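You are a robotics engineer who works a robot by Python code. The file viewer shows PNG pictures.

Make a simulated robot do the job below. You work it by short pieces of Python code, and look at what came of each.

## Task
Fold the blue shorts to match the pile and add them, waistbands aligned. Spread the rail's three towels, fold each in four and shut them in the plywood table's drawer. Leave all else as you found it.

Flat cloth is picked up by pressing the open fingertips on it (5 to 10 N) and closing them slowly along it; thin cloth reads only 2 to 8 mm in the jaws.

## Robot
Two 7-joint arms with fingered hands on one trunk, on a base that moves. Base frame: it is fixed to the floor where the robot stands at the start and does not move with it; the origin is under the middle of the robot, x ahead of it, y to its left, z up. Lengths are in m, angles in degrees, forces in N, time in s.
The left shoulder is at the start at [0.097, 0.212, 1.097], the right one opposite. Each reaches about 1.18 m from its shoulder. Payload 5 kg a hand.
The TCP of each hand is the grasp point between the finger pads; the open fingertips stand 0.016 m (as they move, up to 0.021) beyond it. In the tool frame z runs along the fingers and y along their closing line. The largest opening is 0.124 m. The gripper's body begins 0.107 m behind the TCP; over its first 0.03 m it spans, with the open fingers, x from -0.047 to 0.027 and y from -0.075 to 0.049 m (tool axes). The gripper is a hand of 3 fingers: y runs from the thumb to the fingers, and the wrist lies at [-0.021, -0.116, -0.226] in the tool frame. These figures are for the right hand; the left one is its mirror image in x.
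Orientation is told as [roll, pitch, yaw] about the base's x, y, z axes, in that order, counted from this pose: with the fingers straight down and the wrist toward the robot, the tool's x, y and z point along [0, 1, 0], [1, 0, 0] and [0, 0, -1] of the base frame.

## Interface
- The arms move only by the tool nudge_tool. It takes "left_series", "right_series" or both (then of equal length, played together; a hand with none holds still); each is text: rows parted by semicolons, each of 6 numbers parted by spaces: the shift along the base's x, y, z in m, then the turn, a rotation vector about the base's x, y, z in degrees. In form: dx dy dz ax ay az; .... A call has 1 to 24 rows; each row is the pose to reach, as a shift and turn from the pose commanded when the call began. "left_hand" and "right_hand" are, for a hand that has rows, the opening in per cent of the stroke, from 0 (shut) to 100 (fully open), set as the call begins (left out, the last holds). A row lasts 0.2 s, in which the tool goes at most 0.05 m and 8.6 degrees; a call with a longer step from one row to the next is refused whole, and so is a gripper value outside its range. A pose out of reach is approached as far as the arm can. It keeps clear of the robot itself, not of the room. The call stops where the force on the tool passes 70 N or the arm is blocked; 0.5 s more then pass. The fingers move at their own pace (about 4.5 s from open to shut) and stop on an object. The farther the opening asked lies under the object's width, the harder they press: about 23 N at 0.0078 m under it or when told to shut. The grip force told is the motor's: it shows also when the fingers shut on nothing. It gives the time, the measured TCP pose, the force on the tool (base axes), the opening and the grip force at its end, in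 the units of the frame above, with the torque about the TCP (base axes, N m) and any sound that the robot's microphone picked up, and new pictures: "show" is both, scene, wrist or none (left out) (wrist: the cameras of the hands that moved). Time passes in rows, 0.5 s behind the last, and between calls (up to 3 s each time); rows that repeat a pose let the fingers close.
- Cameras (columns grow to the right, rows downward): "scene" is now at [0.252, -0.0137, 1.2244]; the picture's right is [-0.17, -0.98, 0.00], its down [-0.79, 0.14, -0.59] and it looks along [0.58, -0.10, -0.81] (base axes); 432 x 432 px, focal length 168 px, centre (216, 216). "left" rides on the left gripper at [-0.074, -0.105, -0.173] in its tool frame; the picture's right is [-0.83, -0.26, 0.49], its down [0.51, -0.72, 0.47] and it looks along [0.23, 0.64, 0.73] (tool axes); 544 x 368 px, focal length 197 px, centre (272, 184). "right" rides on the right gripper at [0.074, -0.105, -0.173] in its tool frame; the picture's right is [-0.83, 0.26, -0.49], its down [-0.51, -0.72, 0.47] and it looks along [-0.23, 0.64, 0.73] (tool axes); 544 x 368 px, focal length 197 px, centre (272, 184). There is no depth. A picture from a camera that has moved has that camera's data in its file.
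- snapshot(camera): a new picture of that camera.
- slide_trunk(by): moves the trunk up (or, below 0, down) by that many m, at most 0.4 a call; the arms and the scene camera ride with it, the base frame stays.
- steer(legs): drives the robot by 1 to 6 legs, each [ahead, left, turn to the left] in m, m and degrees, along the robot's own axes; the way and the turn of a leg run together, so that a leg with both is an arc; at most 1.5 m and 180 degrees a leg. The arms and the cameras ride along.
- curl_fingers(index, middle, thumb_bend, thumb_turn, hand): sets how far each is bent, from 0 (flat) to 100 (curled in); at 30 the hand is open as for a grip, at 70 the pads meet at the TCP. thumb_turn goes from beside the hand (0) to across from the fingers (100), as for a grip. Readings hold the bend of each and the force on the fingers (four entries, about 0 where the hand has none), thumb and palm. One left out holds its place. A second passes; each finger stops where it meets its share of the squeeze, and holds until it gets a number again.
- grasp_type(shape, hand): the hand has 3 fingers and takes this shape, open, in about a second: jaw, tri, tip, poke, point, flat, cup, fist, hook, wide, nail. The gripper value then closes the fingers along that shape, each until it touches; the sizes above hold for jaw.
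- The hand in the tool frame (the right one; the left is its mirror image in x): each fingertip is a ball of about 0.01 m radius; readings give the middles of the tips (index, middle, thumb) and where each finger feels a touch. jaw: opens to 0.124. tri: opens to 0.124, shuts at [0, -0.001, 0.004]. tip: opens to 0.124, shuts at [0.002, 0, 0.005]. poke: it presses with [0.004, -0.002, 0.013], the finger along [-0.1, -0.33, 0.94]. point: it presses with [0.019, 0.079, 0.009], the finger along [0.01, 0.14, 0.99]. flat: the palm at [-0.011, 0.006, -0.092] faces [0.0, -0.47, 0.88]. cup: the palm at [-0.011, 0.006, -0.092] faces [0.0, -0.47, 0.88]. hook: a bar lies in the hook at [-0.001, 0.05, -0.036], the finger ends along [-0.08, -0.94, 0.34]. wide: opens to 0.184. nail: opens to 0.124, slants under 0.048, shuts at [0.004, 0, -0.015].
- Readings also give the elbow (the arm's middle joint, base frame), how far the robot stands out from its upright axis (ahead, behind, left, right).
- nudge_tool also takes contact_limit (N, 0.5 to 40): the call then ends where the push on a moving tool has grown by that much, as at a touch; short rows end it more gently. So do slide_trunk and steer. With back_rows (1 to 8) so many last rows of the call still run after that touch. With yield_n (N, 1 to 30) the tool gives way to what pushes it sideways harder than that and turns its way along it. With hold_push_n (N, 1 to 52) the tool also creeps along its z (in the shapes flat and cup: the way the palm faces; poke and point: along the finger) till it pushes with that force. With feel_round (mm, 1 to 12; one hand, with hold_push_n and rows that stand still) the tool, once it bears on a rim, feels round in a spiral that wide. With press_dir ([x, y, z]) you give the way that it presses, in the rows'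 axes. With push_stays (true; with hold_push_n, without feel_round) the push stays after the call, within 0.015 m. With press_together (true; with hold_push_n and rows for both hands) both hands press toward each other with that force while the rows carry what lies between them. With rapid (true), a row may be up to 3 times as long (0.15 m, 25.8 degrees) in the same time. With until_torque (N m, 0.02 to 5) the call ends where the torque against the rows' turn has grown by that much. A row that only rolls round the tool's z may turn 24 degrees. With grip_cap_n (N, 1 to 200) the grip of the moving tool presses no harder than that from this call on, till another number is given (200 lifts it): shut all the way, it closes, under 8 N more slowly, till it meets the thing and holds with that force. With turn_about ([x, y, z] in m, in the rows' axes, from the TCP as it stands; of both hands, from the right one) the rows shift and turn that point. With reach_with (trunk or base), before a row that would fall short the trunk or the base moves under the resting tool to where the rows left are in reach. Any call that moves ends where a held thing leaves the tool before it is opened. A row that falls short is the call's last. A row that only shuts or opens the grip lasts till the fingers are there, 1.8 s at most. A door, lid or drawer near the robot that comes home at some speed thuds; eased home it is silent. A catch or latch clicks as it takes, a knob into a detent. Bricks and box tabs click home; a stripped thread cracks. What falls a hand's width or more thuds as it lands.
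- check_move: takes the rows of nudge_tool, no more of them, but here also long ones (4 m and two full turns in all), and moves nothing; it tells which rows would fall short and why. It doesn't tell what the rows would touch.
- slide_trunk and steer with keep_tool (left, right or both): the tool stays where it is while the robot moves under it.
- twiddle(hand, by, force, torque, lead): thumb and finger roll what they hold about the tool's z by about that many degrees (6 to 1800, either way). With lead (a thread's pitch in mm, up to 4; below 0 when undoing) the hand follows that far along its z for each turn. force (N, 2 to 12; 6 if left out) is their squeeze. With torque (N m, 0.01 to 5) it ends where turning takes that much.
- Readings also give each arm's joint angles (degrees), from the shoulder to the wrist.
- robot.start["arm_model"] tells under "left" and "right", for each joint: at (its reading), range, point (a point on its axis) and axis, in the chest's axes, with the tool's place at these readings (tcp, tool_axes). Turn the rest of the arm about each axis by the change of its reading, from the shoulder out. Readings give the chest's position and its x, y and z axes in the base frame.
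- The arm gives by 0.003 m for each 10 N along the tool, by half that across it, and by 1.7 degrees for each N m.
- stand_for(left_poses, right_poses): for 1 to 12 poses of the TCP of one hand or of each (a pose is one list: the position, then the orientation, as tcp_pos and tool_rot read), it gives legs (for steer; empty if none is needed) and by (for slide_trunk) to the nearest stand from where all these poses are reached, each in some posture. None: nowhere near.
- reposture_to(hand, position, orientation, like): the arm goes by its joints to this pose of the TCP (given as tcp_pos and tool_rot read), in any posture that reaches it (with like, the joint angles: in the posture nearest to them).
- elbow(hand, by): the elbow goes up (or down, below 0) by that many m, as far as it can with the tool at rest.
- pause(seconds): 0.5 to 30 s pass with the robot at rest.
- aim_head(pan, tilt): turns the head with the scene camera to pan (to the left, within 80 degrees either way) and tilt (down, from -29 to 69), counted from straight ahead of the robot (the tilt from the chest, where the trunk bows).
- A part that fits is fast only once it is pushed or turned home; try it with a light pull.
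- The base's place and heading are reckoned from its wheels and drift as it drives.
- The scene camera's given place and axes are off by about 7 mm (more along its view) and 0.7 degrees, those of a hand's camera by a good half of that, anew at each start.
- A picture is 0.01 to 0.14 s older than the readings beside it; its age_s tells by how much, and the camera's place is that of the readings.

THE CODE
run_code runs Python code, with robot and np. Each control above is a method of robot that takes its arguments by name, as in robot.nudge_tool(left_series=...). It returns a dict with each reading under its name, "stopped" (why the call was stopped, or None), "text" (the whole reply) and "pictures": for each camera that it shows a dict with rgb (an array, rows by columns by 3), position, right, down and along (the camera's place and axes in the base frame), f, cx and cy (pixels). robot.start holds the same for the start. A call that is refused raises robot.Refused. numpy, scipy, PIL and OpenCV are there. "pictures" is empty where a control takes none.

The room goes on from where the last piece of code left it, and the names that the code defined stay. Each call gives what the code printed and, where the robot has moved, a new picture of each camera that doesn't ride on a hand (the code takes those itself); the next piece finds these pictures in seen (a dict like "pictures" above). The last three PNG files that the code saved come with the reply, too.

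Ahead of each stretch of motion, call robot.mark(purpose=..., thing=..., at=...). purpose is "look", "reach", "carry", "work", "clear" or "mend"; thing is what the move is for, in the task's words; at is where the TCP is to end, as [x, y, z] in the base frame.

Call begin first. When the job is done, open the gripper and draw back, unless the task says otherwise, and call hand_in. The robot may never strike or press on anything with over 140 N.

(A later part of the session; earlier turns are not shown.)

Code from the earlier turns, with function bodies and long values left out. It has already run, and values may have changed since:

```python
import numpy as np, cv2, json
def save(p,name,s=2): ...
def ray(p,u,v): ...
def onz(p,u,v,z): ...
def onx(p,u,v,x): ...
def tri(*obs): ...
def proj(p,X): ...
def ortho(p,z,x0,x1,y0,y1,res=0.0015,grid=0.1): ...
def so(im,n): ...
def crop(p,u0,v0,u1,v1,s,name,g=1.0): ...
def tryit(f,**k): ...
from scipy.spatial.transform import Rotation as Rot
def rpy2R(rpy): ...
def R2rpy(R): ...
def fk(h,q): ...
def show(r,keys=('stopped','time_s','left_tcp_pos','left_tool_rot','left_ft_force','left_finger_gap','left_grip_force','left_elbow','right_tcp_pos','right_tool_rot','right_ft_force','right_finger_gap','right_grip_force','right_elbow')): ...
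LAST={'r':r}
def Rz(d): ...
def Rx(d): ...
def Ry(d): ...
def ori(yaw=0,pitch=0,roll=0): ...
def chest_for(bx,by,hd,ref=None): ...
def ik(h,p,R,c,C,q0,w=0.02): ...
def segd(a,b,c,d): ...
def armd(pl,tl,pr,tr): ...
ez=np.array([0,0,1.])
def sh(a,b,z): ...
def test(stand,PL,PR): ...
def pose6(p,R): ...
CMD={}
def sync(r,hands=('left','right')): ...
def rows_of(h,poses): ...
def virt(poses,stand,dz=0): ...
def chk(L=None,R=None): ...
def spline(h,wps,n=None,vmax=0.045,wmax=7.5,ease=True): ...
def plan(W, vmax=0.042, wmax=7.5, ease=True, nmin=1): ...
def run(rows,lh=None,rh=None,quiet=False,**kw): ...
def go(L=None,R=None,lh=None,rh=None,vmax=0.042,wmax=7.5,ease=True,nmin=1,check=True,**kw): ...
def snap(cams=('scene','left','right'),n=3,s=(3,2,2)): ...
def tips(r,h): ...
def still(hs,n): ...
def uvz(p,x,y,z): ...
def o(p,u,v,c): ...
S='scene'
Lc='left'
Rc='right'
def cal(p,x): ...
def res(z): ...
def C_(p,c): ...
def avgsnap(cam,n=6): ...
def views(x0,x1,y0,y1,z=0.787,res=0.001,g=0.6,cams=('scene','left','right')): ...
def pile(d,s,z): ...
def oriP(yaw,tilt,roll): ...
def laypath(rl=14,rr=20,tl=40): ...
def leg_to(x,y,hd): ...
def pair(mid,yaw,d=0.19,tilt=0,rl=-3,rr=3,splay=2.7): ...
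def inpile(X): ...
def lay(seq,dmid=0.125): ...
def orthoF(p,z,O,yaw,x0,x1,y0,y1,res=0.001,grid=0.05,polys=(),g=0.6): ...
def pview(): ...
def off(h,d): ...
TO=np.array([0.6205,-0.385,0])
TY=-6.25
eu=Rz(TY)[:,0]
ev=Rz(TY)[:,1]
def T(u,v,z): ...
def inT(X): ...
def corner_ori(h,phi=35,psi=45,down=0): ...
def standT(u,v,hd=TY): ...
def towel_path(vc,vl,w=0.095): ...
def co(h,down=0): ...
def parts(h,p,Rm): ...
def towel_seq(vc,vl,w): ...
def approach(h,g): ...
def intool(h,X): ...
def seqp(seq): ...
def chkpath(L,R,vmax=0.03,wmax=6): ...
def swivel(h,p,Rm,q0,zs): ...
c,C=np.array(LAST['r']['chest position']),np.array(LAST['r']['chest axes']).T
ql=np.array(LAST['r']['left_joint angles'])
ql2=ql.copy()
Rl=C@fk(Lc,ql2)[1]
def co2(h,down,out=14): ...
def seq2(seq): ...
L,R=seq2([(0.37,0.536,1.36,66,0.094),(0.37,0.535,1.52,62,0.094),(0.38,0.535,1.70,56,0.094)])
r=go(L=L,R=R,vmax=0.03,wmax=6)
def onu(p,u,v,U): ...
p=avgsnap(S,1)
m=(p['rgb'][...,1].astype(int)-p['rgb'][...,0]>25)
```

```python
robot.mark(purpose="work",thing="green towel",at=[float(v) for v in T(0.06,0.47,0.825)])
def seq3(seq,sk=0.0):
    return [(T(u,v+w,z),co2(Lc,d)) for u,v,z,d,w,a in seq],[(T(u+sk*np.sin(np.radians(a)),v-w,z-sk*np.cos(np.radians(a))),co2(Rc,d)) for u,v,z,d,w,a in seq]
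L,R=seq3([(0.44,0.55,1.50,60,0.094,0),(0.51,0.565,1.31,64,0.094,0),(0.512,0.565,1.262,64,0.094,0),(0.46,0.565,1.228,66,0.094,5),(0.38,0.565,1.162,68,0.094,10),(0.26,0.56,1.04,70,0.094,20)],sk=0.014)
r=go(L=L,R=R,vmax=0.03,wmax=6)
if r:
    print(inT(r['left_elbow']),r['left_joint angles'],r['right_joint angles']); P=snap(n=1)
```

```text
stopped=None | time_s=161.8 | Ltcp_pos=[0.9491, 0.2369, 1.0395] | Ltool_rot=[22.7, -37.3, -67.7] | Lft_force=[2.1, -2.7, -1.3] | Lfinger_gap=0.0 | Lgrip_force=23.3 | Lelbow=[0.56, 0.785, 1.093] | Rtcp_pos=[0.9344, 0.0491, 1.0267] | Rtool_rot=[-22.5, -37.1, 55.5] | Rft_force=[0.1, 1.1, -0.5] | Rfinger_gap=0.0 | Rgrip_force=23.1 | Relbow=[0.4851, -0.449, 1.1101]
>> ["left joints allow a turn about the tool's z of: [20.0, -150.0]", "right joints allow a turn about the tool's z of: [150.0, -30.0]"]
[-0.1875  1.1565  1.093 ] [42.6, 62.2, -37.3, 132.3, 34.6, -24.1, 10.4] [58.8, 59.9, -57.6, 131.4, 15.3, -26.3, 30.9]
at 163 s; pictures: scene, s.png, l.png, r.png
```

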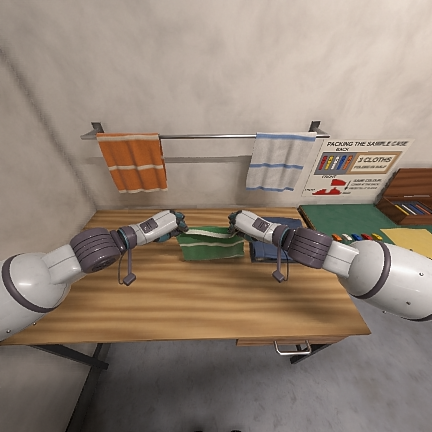

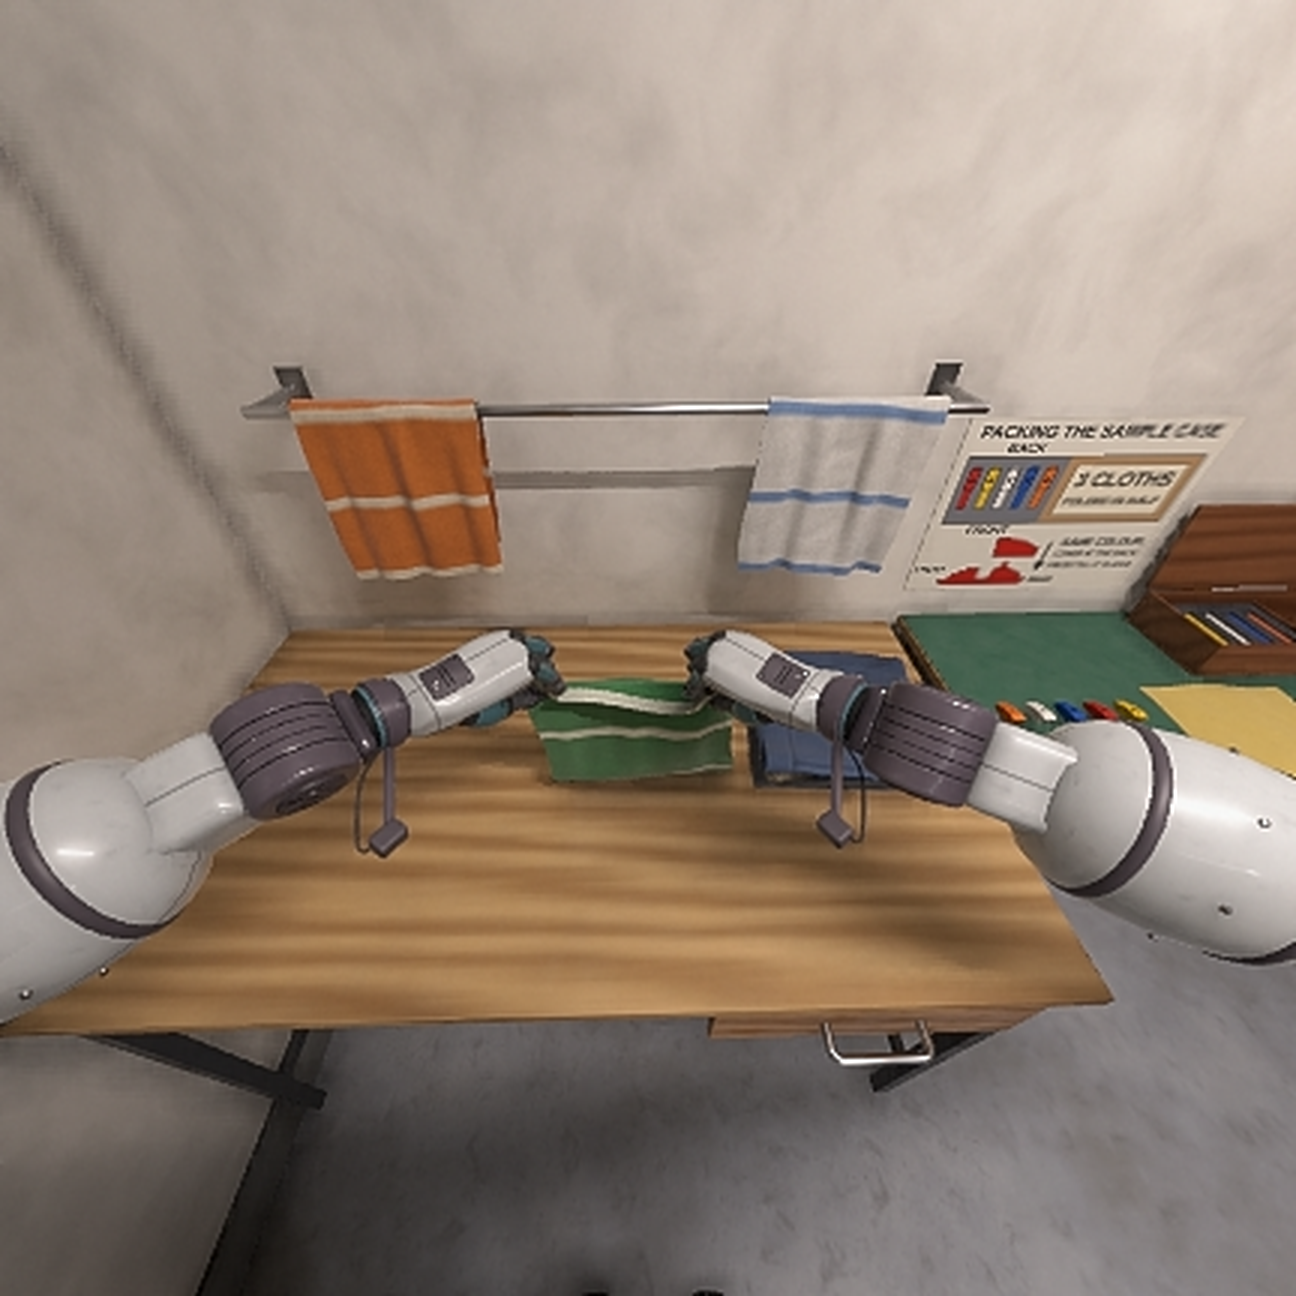

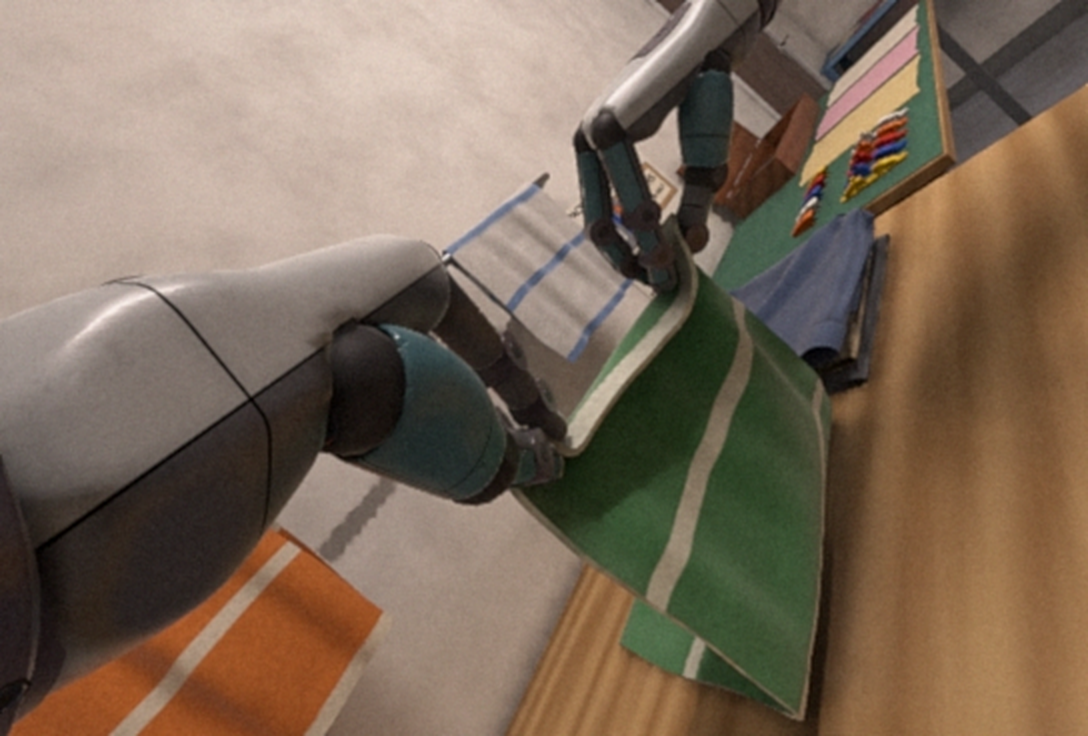

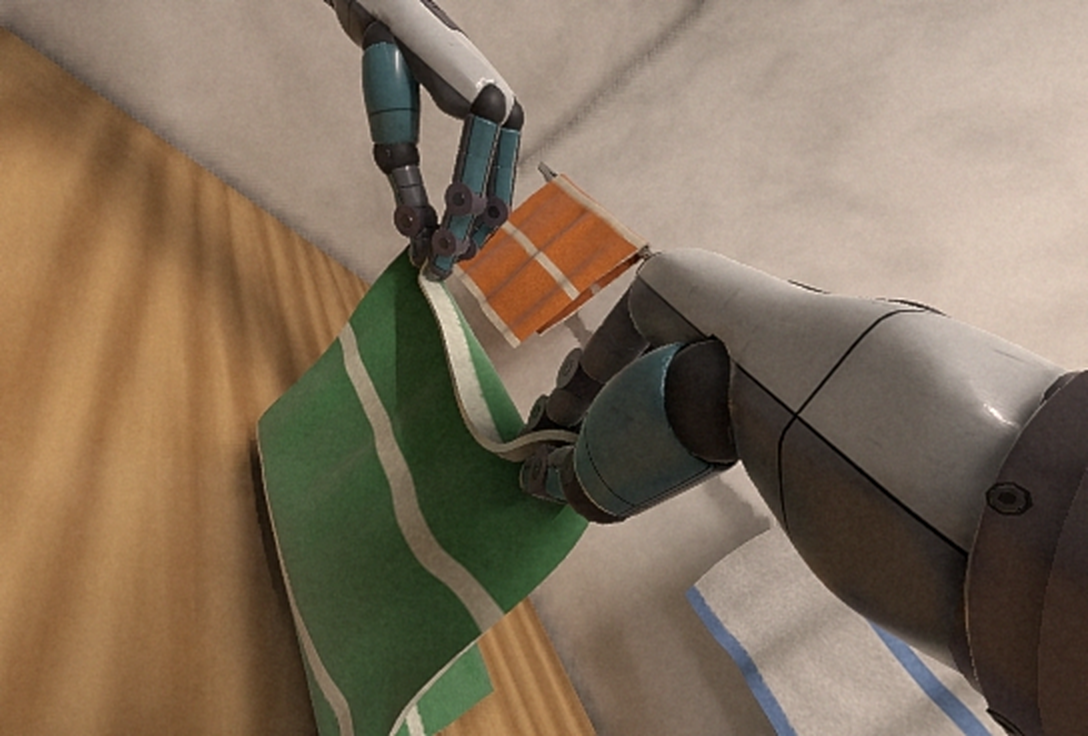

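```python
print('tail L',inT(onz(P[Lc],620/2,645/2,0.785)),'tail R',inT(onz(P[Rc],495/2,692/2,0.785)))
L,R=seq3([(0.15,0.555,0.925,72,0.094,40),(0.055,0.555,0.822,76,0.095,90)],sk=0.014)
r=go(L=L,R=R,vmax=0.025,wmax=6)
def tview(u0=-0.05,u1=0.62,v0=0.33,v1=0.78,z=0.786,res=0.0012,n=3,hands=True):
    V={c:avgsnap(c,n) for c in (S,Lc,Rc)}
    so(np.hstack([orthoF(V[c],z,TO,TY,u0,u1,v0,v1,res,g=0.8) for c in (S,Lc,Rc)]),'o.png')
    if hands:
        G=lambda a:(255*(a/255.)**0.7).astype(np.uint8)
        so(cv2.resize(G(np.hstack([V['left']['rgb'],V['right']['rgb']])),None,fx=1.5,fy=1.5,interpolation=cv2.INTER_CUBIC),'h.png')
    return V
if r:
    print(inT(r['left_elbow']),r['left_joint angles'],r['right_joint angles']); V=tview()
```

```text
tail L [0.518  0.6727 0.785 ] tail R [0.5073 0.3951 0.785 ]
stopped=None | time_s=165.5 | Ltcp_pos=[0.7452, 0.2552, 0.8218] | Ltool_rot=[15.3, -35.6, -63.2] | Lft_force=[2.3, -3.5, -0.9] | Lfinger_gap=0.0 | Lgrip_force=23.0 | Lelbow=[0.3399, 0.7761, 1.031] | Rtcp_pos=[0.7389, 0.0648, 0.8221] | Rtool_rot=[-15.4, -35.5, 51.4] | Rft_force=[0.1, 1.9, 0.1] | Rfinger_gap=0.0 | Rgrip_force=23.5 | Relbow=[0.2799, -0.411, 1.0201]
>> ["left joints allow a turn about the tool's z of: [30.0, -60.0]", "right joints allow a turn about the tool's z of: [80.0, -80.0]"]
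[-0.4053  1.1237  1.031 ] [-5.9, 54.2, -23.7, 133.5, 7.2, -8.3, 10.1] [9.5, 56.0, -40.9, 133.1, -21.4, -15.1, 40.5]
at 166 s; pictures: scene, o.png, h.png
```

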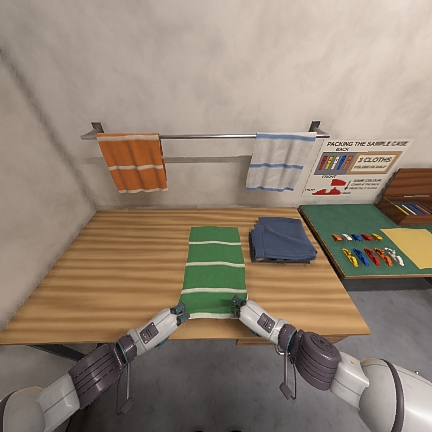

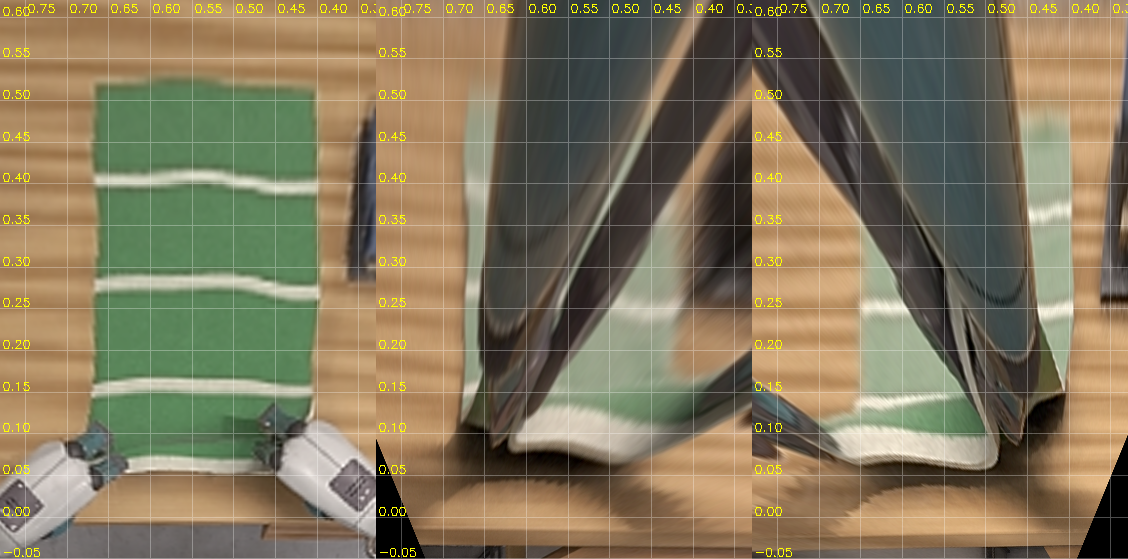

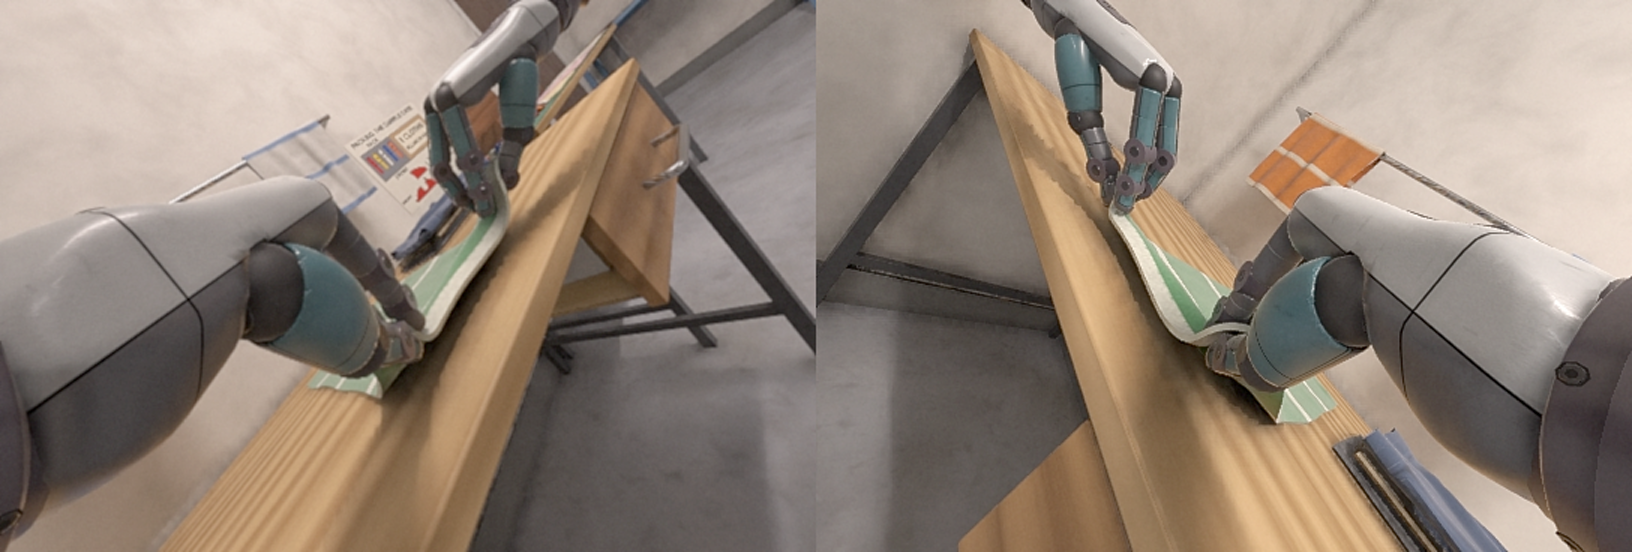

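```python
def release_corners(rise=0.07):
    r=run(still((Lc,Rc),2),lh=30,rh=30,quiet=True)
    out={}
    for h,sg in ((Lc,1),(Rc,-1)):
        p,Rm=CMD[h]; out[h]=[(p-0.018*eu+sg*0.028*ev+0.002*ez,Rm),(p-0.02*eu+sg*0.055*ev+0.03*ez,Rot.from_rotvec(ev*np.radians(8)).as_matrix()@Rz(sg*8)@Rm)]
    return out
robot.mark(purpose="clear",thing="green towel",at=[float(v) for v in T(0.2,0.42,0.88)])
W=release_corners()
r=go(L=W[Lc]+[(T(0.12,0.69,0.89),ori(TY-18,15,-5)),(T(0.25,0.655,0.87),ori(TY-4,0,-2))],R=W[Rc]+[(T(0.12,0.385,0.89),ori(TY+18,15,5)),(T(0.25,0.42,0.87),ori(TY+4,0,2))],lh=50,rh=50,vmax=0.025,wmax=6)
if r:
    print(inT(r['left_elbow']),r['left_joint angles'],r['right_joint angles']); V=tview()
```

```text
>> ["left joints allow a turn about the tool's z of: [30.0, -60.0]", "right joints allow a turn about the tool's z of: [80.0, -80.0]"]
NOT MOVED: left hand would fall short: row 6, 7, 8 (row 6: joint 4 at its end (1 is at the shoulder); short by 0.01 m and 3.0 degrees; another posture of the arm reaches the last pose; with reach_with the robot looks for a place from which the rows are in reach)
right hand would fall short: row 6, 7 (row 6: joint 4 at its end (1 is at the shoulder); short by 0.006 m and 2.0 degrees; another posture of the arm reaches the last pose; with reach_with the robot looks for a place from which the rows are in reach)
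left fingertips at the last pose, as now bent (base frame): [[0.966, 0.226, 0.865], [0.971, 0.25, 0.865], [0.91, 0.244, 0.867]]
right fingertips at the last pose, as now bent (base frame): [[0.943, 0.013, 0.865], [0.943, -0.011, 0.866], [0.885, 0.006, 0.867]]
at 167 s; pictures: scene
```

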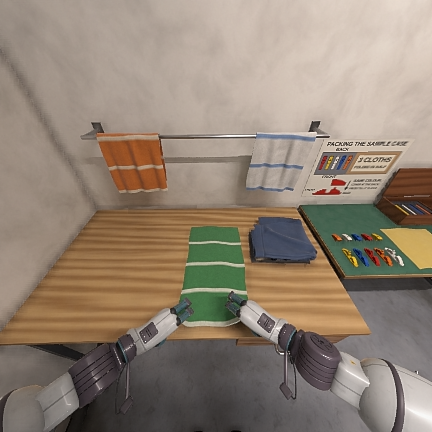

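```python
def out_path(vc,um,half=0.118):
    W={}
    for h,sg in ((Lc,1),(Rc,-1)):
        p,Rm=CMD[h]
        W[h]=[(p-0.014*eu+sg*0.032*ev+0.002*ez,Rm),(p+0.0*eu+sg*0.075*ev+0.015*ez,Rot.from_rotvec(ev*np.radians(4)).as_matrix()@Rz(sg*5)@Rm),
              (T(0.16,vc+sg*0.165,0.865),ori(TY-sg*22,18,-sg*5)),(T(um-0.015,vc+sg*half,0.855),ori(TY-sg*4,0,-sg*2))]
    return W
W=out_path(0.535,0.27)
r=go(L=W[Lc],R=W[Rc],lh=50,rh=50,vmax=0.025,wmax=6)
if r:
    print(inT(r['left_elbow']),r['left_joint angles'],r['right_joint angles']); V=tview()
```

```text
stopped=None | time_s=170.2 | Ltcp_pos=[0.9444, 0.2363, 0.8553] | Ltool_rot=[-1.8, 0.0, -10.1] | Lft_force=[0.2, -0.2, -0.1] | Lfinger_gap=0.0608 | Lgrip_force=0.1 | Lelbow=[0.558, 0.5779, 0.8969] | Rtcp_pos=[0.9196, 0.0009, 0.8551] | Rtool_rot=[2.2, 0.3, -2.1] | Rft_force=[0.0, 0.0, -0.2] | Rfinger_gap=0.06 | Rgrip_force=0.2 | Relbow=[0.5071, -0.333, 0.9669]
>> ["left joints allow a turn about the tool's z of: [240.0, -80.0]", "right joints allow a turn about the tool's z of: [40.0, -240.0]"]
[-0.167   0.9504  0.8969] [35.0, 27.6, -28.3, 122.7, 14.4, -87.3, 35.2] [45.6, 38.9, -43.5, 122.3, 20.9, -82.6, 49.9]
at 170 s; pictures: scene, o.png, h.png
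```

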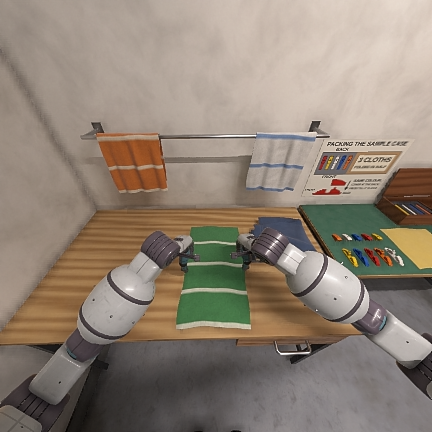

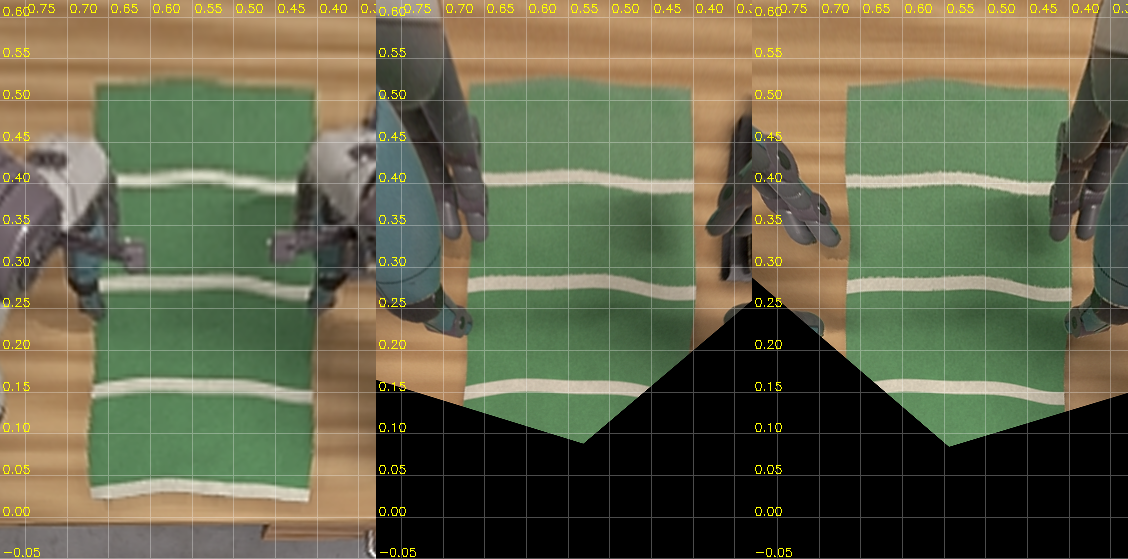

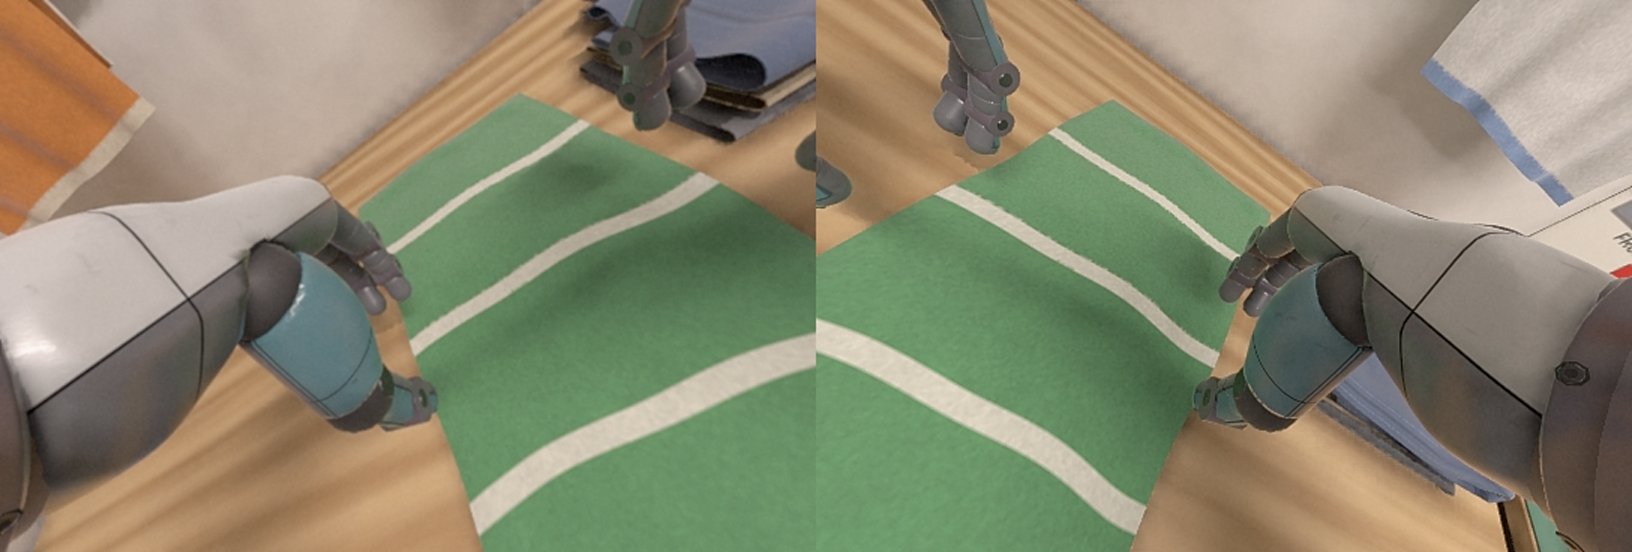

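```python
def pinch(pl,Rl,pr,Rr,ztouch=0.803,push=7,via=True):
    L=[(np.r_[pl[:2],ztouch+0.018],Rl),(np.r_[pl[:2],ztouch],Rl)]; R=[(np.r_[pr[:2],ztouch+0.018],Rr),(np.r_[pr[:2],ztouch-0.002],Rr)]
    r=go(L=L,R=R,vmax=0.014)
    if not r or r['stopped']: return r
    r=run(still((Lc,Rc),5),hold_push_n=push)
    r=run(still((Lc,Rc),6),lh=0,rh=0,hold_push_n=push)
    print(r['left_fingertips'],r['right_fingertips'])
    return r
robot.mark(purpose="reach",thing="green towel",at=[float(v) for v in T(0.261,0.432,0.80)])
r=pinch(T(0.267,0.637,0),ori(TY+1.5-2,0,-2),T(0.261,0.432,0),ori(TY+1.5+2,0,2))
V=tview()
```

```text
stopped=None | time_s=171.8 | Ltcp_pos=[0.9548, 0.2193, 0.8033] | Ltool_rot=[-1.8, 0.1, -6.5] | Lft_force=[-0.2, 0.1, 0.8] | Lfinger_gap=0.0608 | Lgrip_force=0.0 | Lelbow=[0.547, 0.557, 0.885] | Rtcp_pos=[0.927, 0.0151, 0.8013] | Rtool_rot=[2.2, 0.1, -2.5] | Rft_force=[0.0, 0.2, 0.2] | Rfinger_gap=0.06 | Rgrip_force=0.0 | Relbow=[0.498, -0.3139, 0.9478]
>> ["left joints allow a turn about the tool's z of: [240.0, -70.0]", "right joints allow a turn about the tool's z of: [70.0, -240.0]"]
stopped=None | time_s=173.0 | Ltcp_pos=[0.9546, 0.2194, 0.8019] | Ltool_rot=[-1.7, -0.4, -6.5] | Lft_force=[-0.2, 0.2, 7.6] | Lfinger_gap=0.0612 | Lgrip_force=0.0 | Lelbow=[0.5449, 0.558, 0.884] | Rtcp_pos=[0.9263, 0.0155, 0.797] | Rtool_rot=[2.2, -0.3, -2.5] | Rft_force=[0.7, 0.1, 7.6] | Rfinger_gap=0.0616 | Rgrip_force=0.0 | Relbow=[0.4959, -0.3129, 0.946]
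>> ["left joints allow a turn about the tool's z of: [240.0, -70.0]", "right joints allow a turn about the tool's z of: [70.0, -230.0]"]
stopped=None | time_s=178.2 | Ltcp_pos=[0.9546, 0.2193, 0.8015] | Ltool_rot=[-1.9, -0.4, -6.5] | Lft_force=[0.3, -0.9, 7.9] | Lfinger_gap=0.0 | Lgrip_force=23.2 | Lelbow=[0.5449, 0.558, 0.884] | Rtcp_pos=[0.9267, 0.0175, 0.7971] | Rtool_rot=[2.3, 0.0, -2.5] | Rft_force=[1.5, 3.2, 8.1] | Rfinger_gap=0.0 | Rgrip_force=23.0 | Relbow=[0.497, -0.3121, 0.9459]
>> ["left joints allow a turn about the tool's z of: [240.0, -70.0]", "right joints allow a turn about the tool's z of: [70.0, -230.0]"]
[[-0.0111, 0.004, 0.0047], [0.0138, 0.0037, 0.0046], [-0.0023, -0.0185, 0.0035]] [[0.0057, 0.0056, 0.0034], [-0.0164, 0.0064, 0.0049], [-0.0018, -0.0158, 0.0046]]
at 178 s; pictures: scene, o.png, h.png
```

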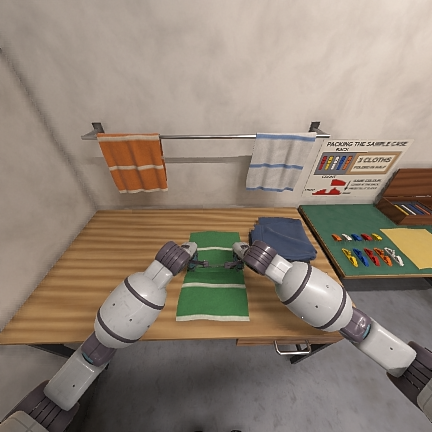

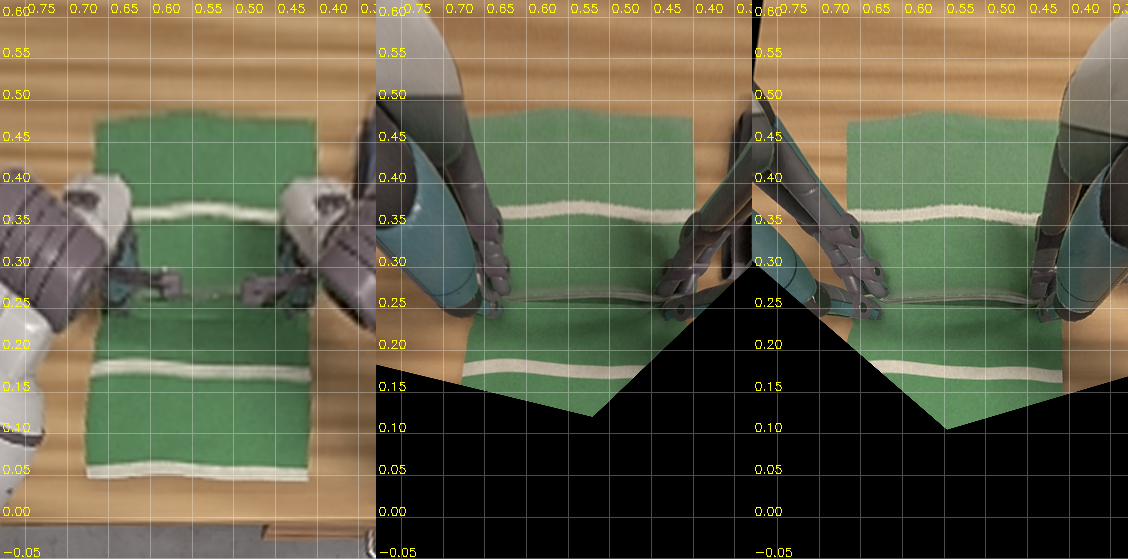

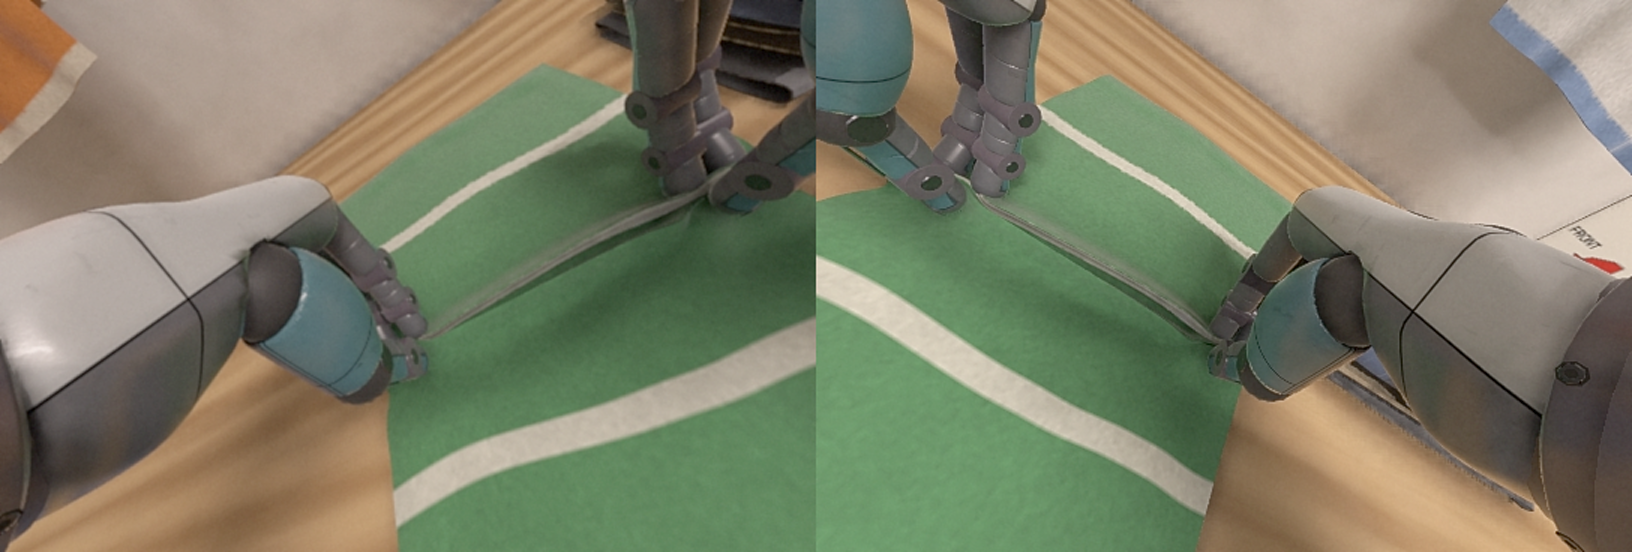

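```python
robot.mark(purpose="work",thing="green towel",at=[float(v) for v in T(0.30,0.435,1.095)])
OLf=lambda t,y=2:ori(TY-y,t,-2); ORf=lambda t,y=2:ori(TY+y,t,2)
def lift(u,z,shr=0.002):
    a,b=inT(CMD[Lc][0]),inT(CMD[Rc][0]); vc=(a[1]+b[1])/2; w=np.linalg.norm((a-b)[:2])/2-shr
    L=[(T(a[0],a[1]-shr,0.85),CMD[Lc][1]),(T(u,vc+w,z+0.004),OLf(5))]; R=[(T(b[0],b[1]+shr,0.85),CMD[Rc][1]),(T(u,vc-w,z+0.003),ORf(5))]
    r=go(L=L,R=R,vmax=0.025); sync(r); return r,vc,w
r,vc,wG=lift(0.30,1.095)
def laypath(vc,w,seq): return [(T(u,vc+w,z),OLf(t)) for u,z,t in seq],[(T(u,vc-w,z),ORf(t)) for u,z,t in seq]
seqP1=[(0.36,1.09,5),(0.35,1.05,8),(0.25,0.985,18),(0.12,0.90,30),(0.025,0.812,42)]
L,R=laypath(0.195,wG,seqP1)
for s in (standT(-0.36,0.23),standT(-0.40,0.23),standT(-0.45,0.23)): print(np.round(s,2)); chk(virt(L,s),virt(R,s))
P=snap(n=1)
```

```text
stopped=None | time_s=181.2 | Ltcp_pos=[0.9877, 0.2138, 1.0954] | Ltool_rot=[-2.1, -4.6, -8.4] | Lft_force=[-0.2, -2.7, -0.4] | Lfinger_gap=0.0 | Lgrip_force=23.4 | Lelbow=[0.7159, 0.5041, 0.968] | Rtcp_pos=[0.9666, 0.014, 1.0948] | Rtool_rot=[2.0, -4.7, -4.7] | Rft_force=[0.3, 2.8, -0.2] | Rfinger_gap=0.0 | Rgrip_force=23.6 | Relbow=[0.6439, -0.297, 1.0339]
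>> ["left joints allow a turn about the tool's z of: [240.0, -10.0]", "right joints allow a turn about the tool's z of: [90.0, -240.0]"]
[ 0.29 -0.12 -6.25]
right hand would fall short: row 4 (row 4: joint 4 at its end (1 is at the shoulder); short by 0.045 m and 3.0 degrees; another posture of the arm reaches the last pose; with reach_with the robot looks for a place from which the rows are in reach)
[ 0.25 -0.11 -6.25]
every row is in reach
[ 0.2  -0.11 -6.25]
every row is in reach
at 184 s; pictures: scene, s.png, l.png, r.png
```

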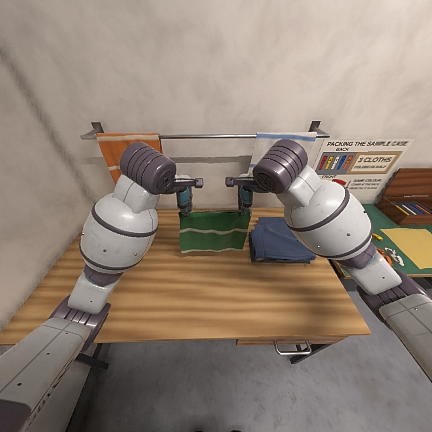

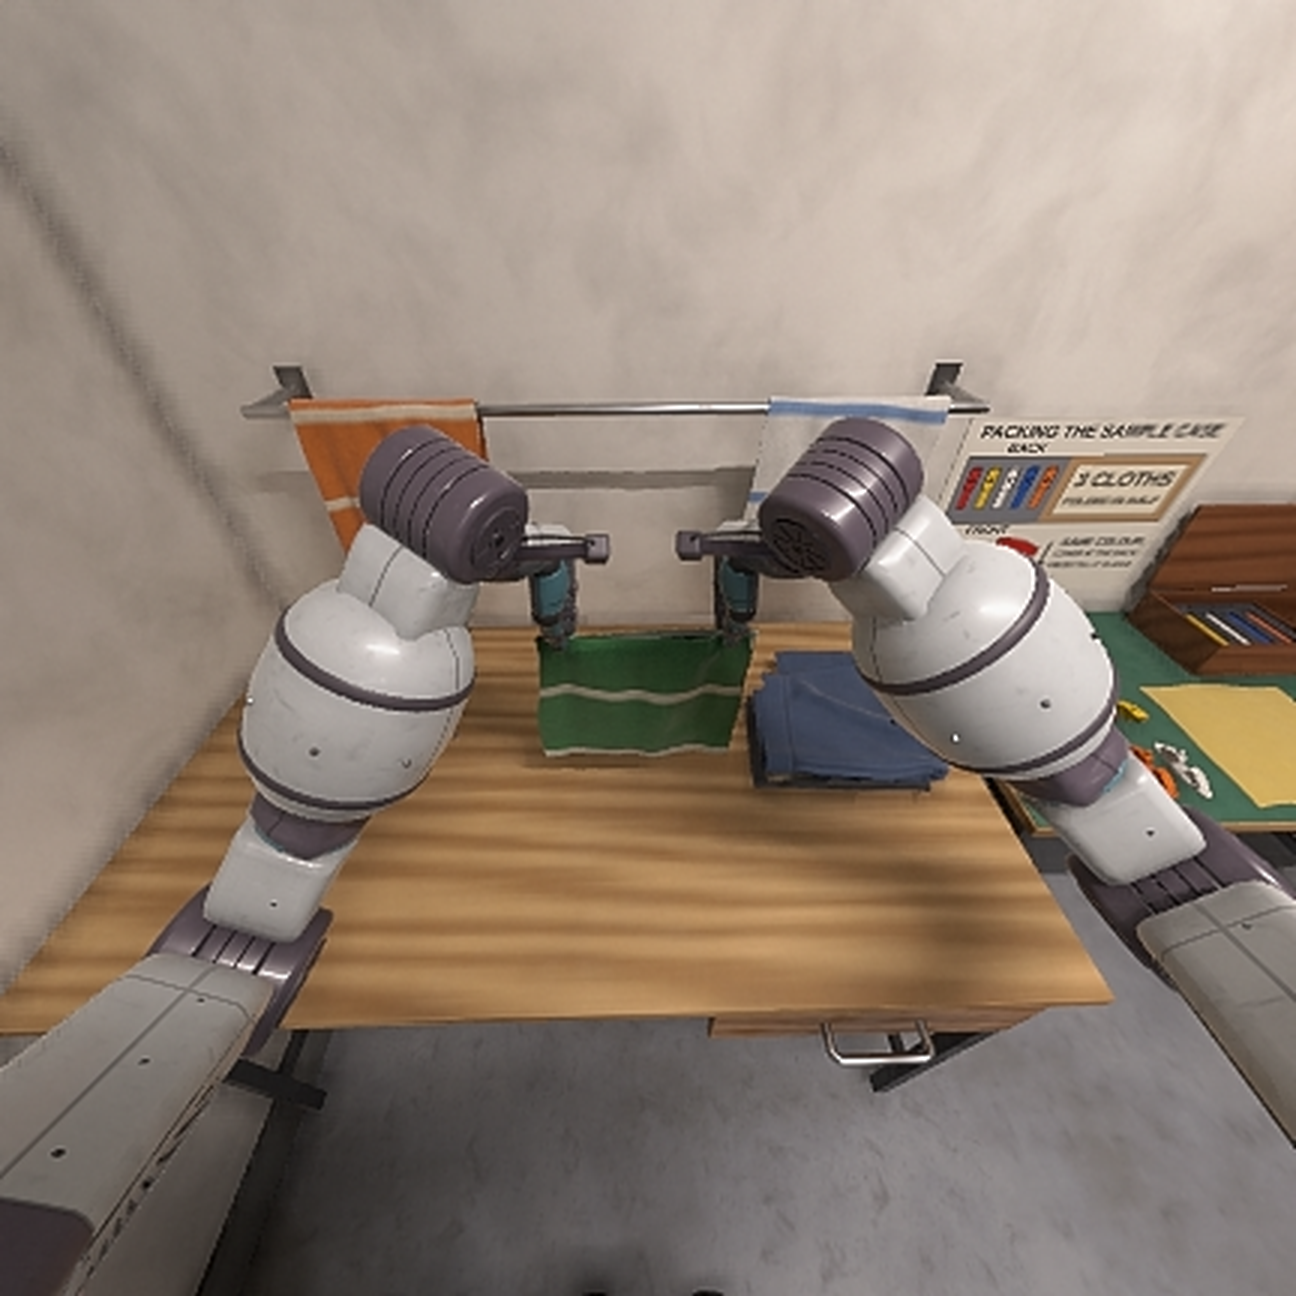

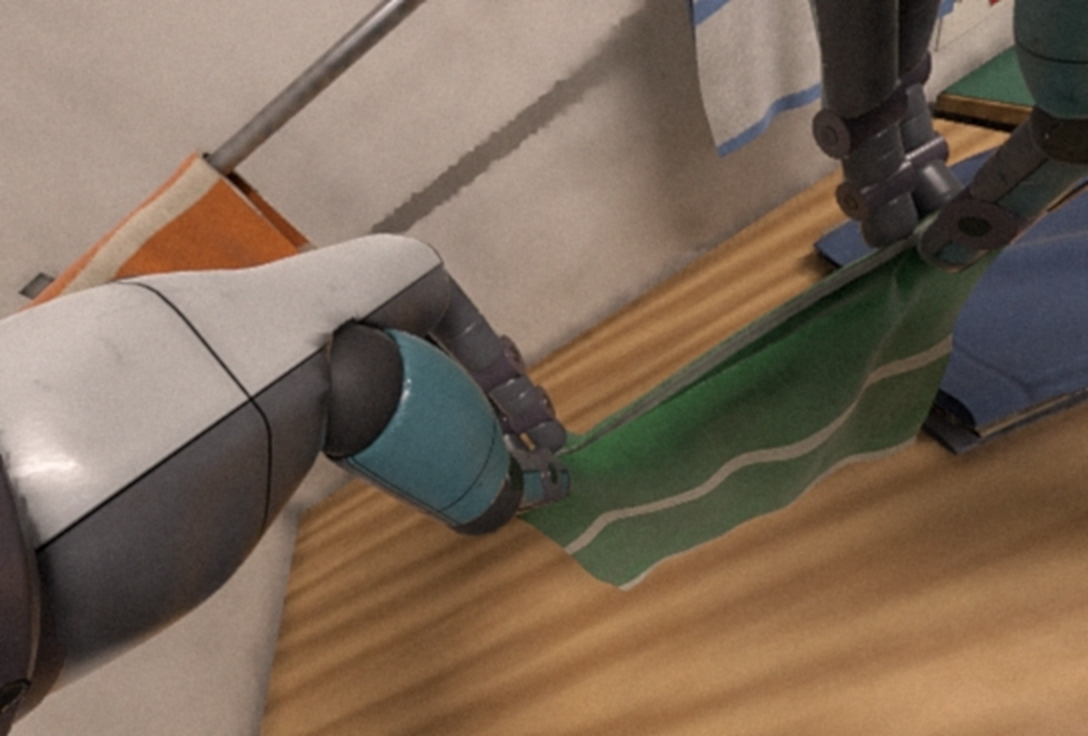

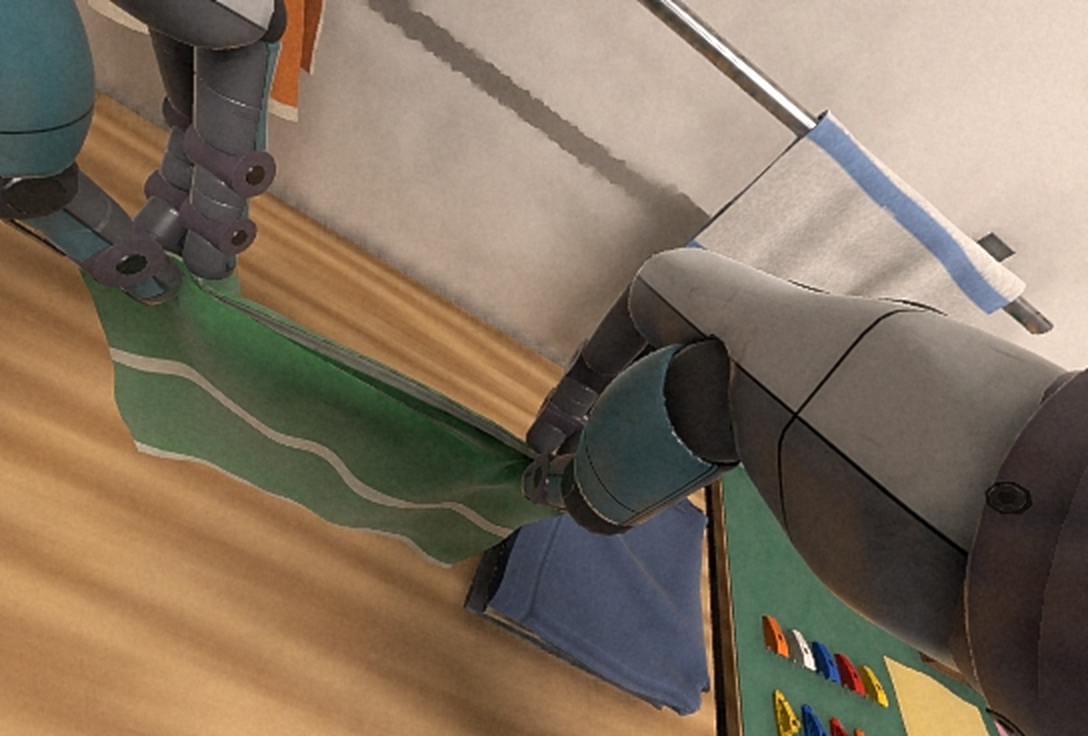

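```python
import inspect, time
names=['sync','show','go','run','still','plan','chk','chkpath','virt','standT','leg_to','ori','oriP','pair','corner_ori','co','co2','seqp','approach','out_path','pinch','lift','laypath','OLf','ORf','parts','intool','ik','fk','swivel','chest_for','tri','onz','onu','proj','avgsnap','snap','crop','tview','orthoF','pview','tryit','T','inT']
V=snap()
```

```text
at 185 s; pictures: s.png, l.png, r.png
```

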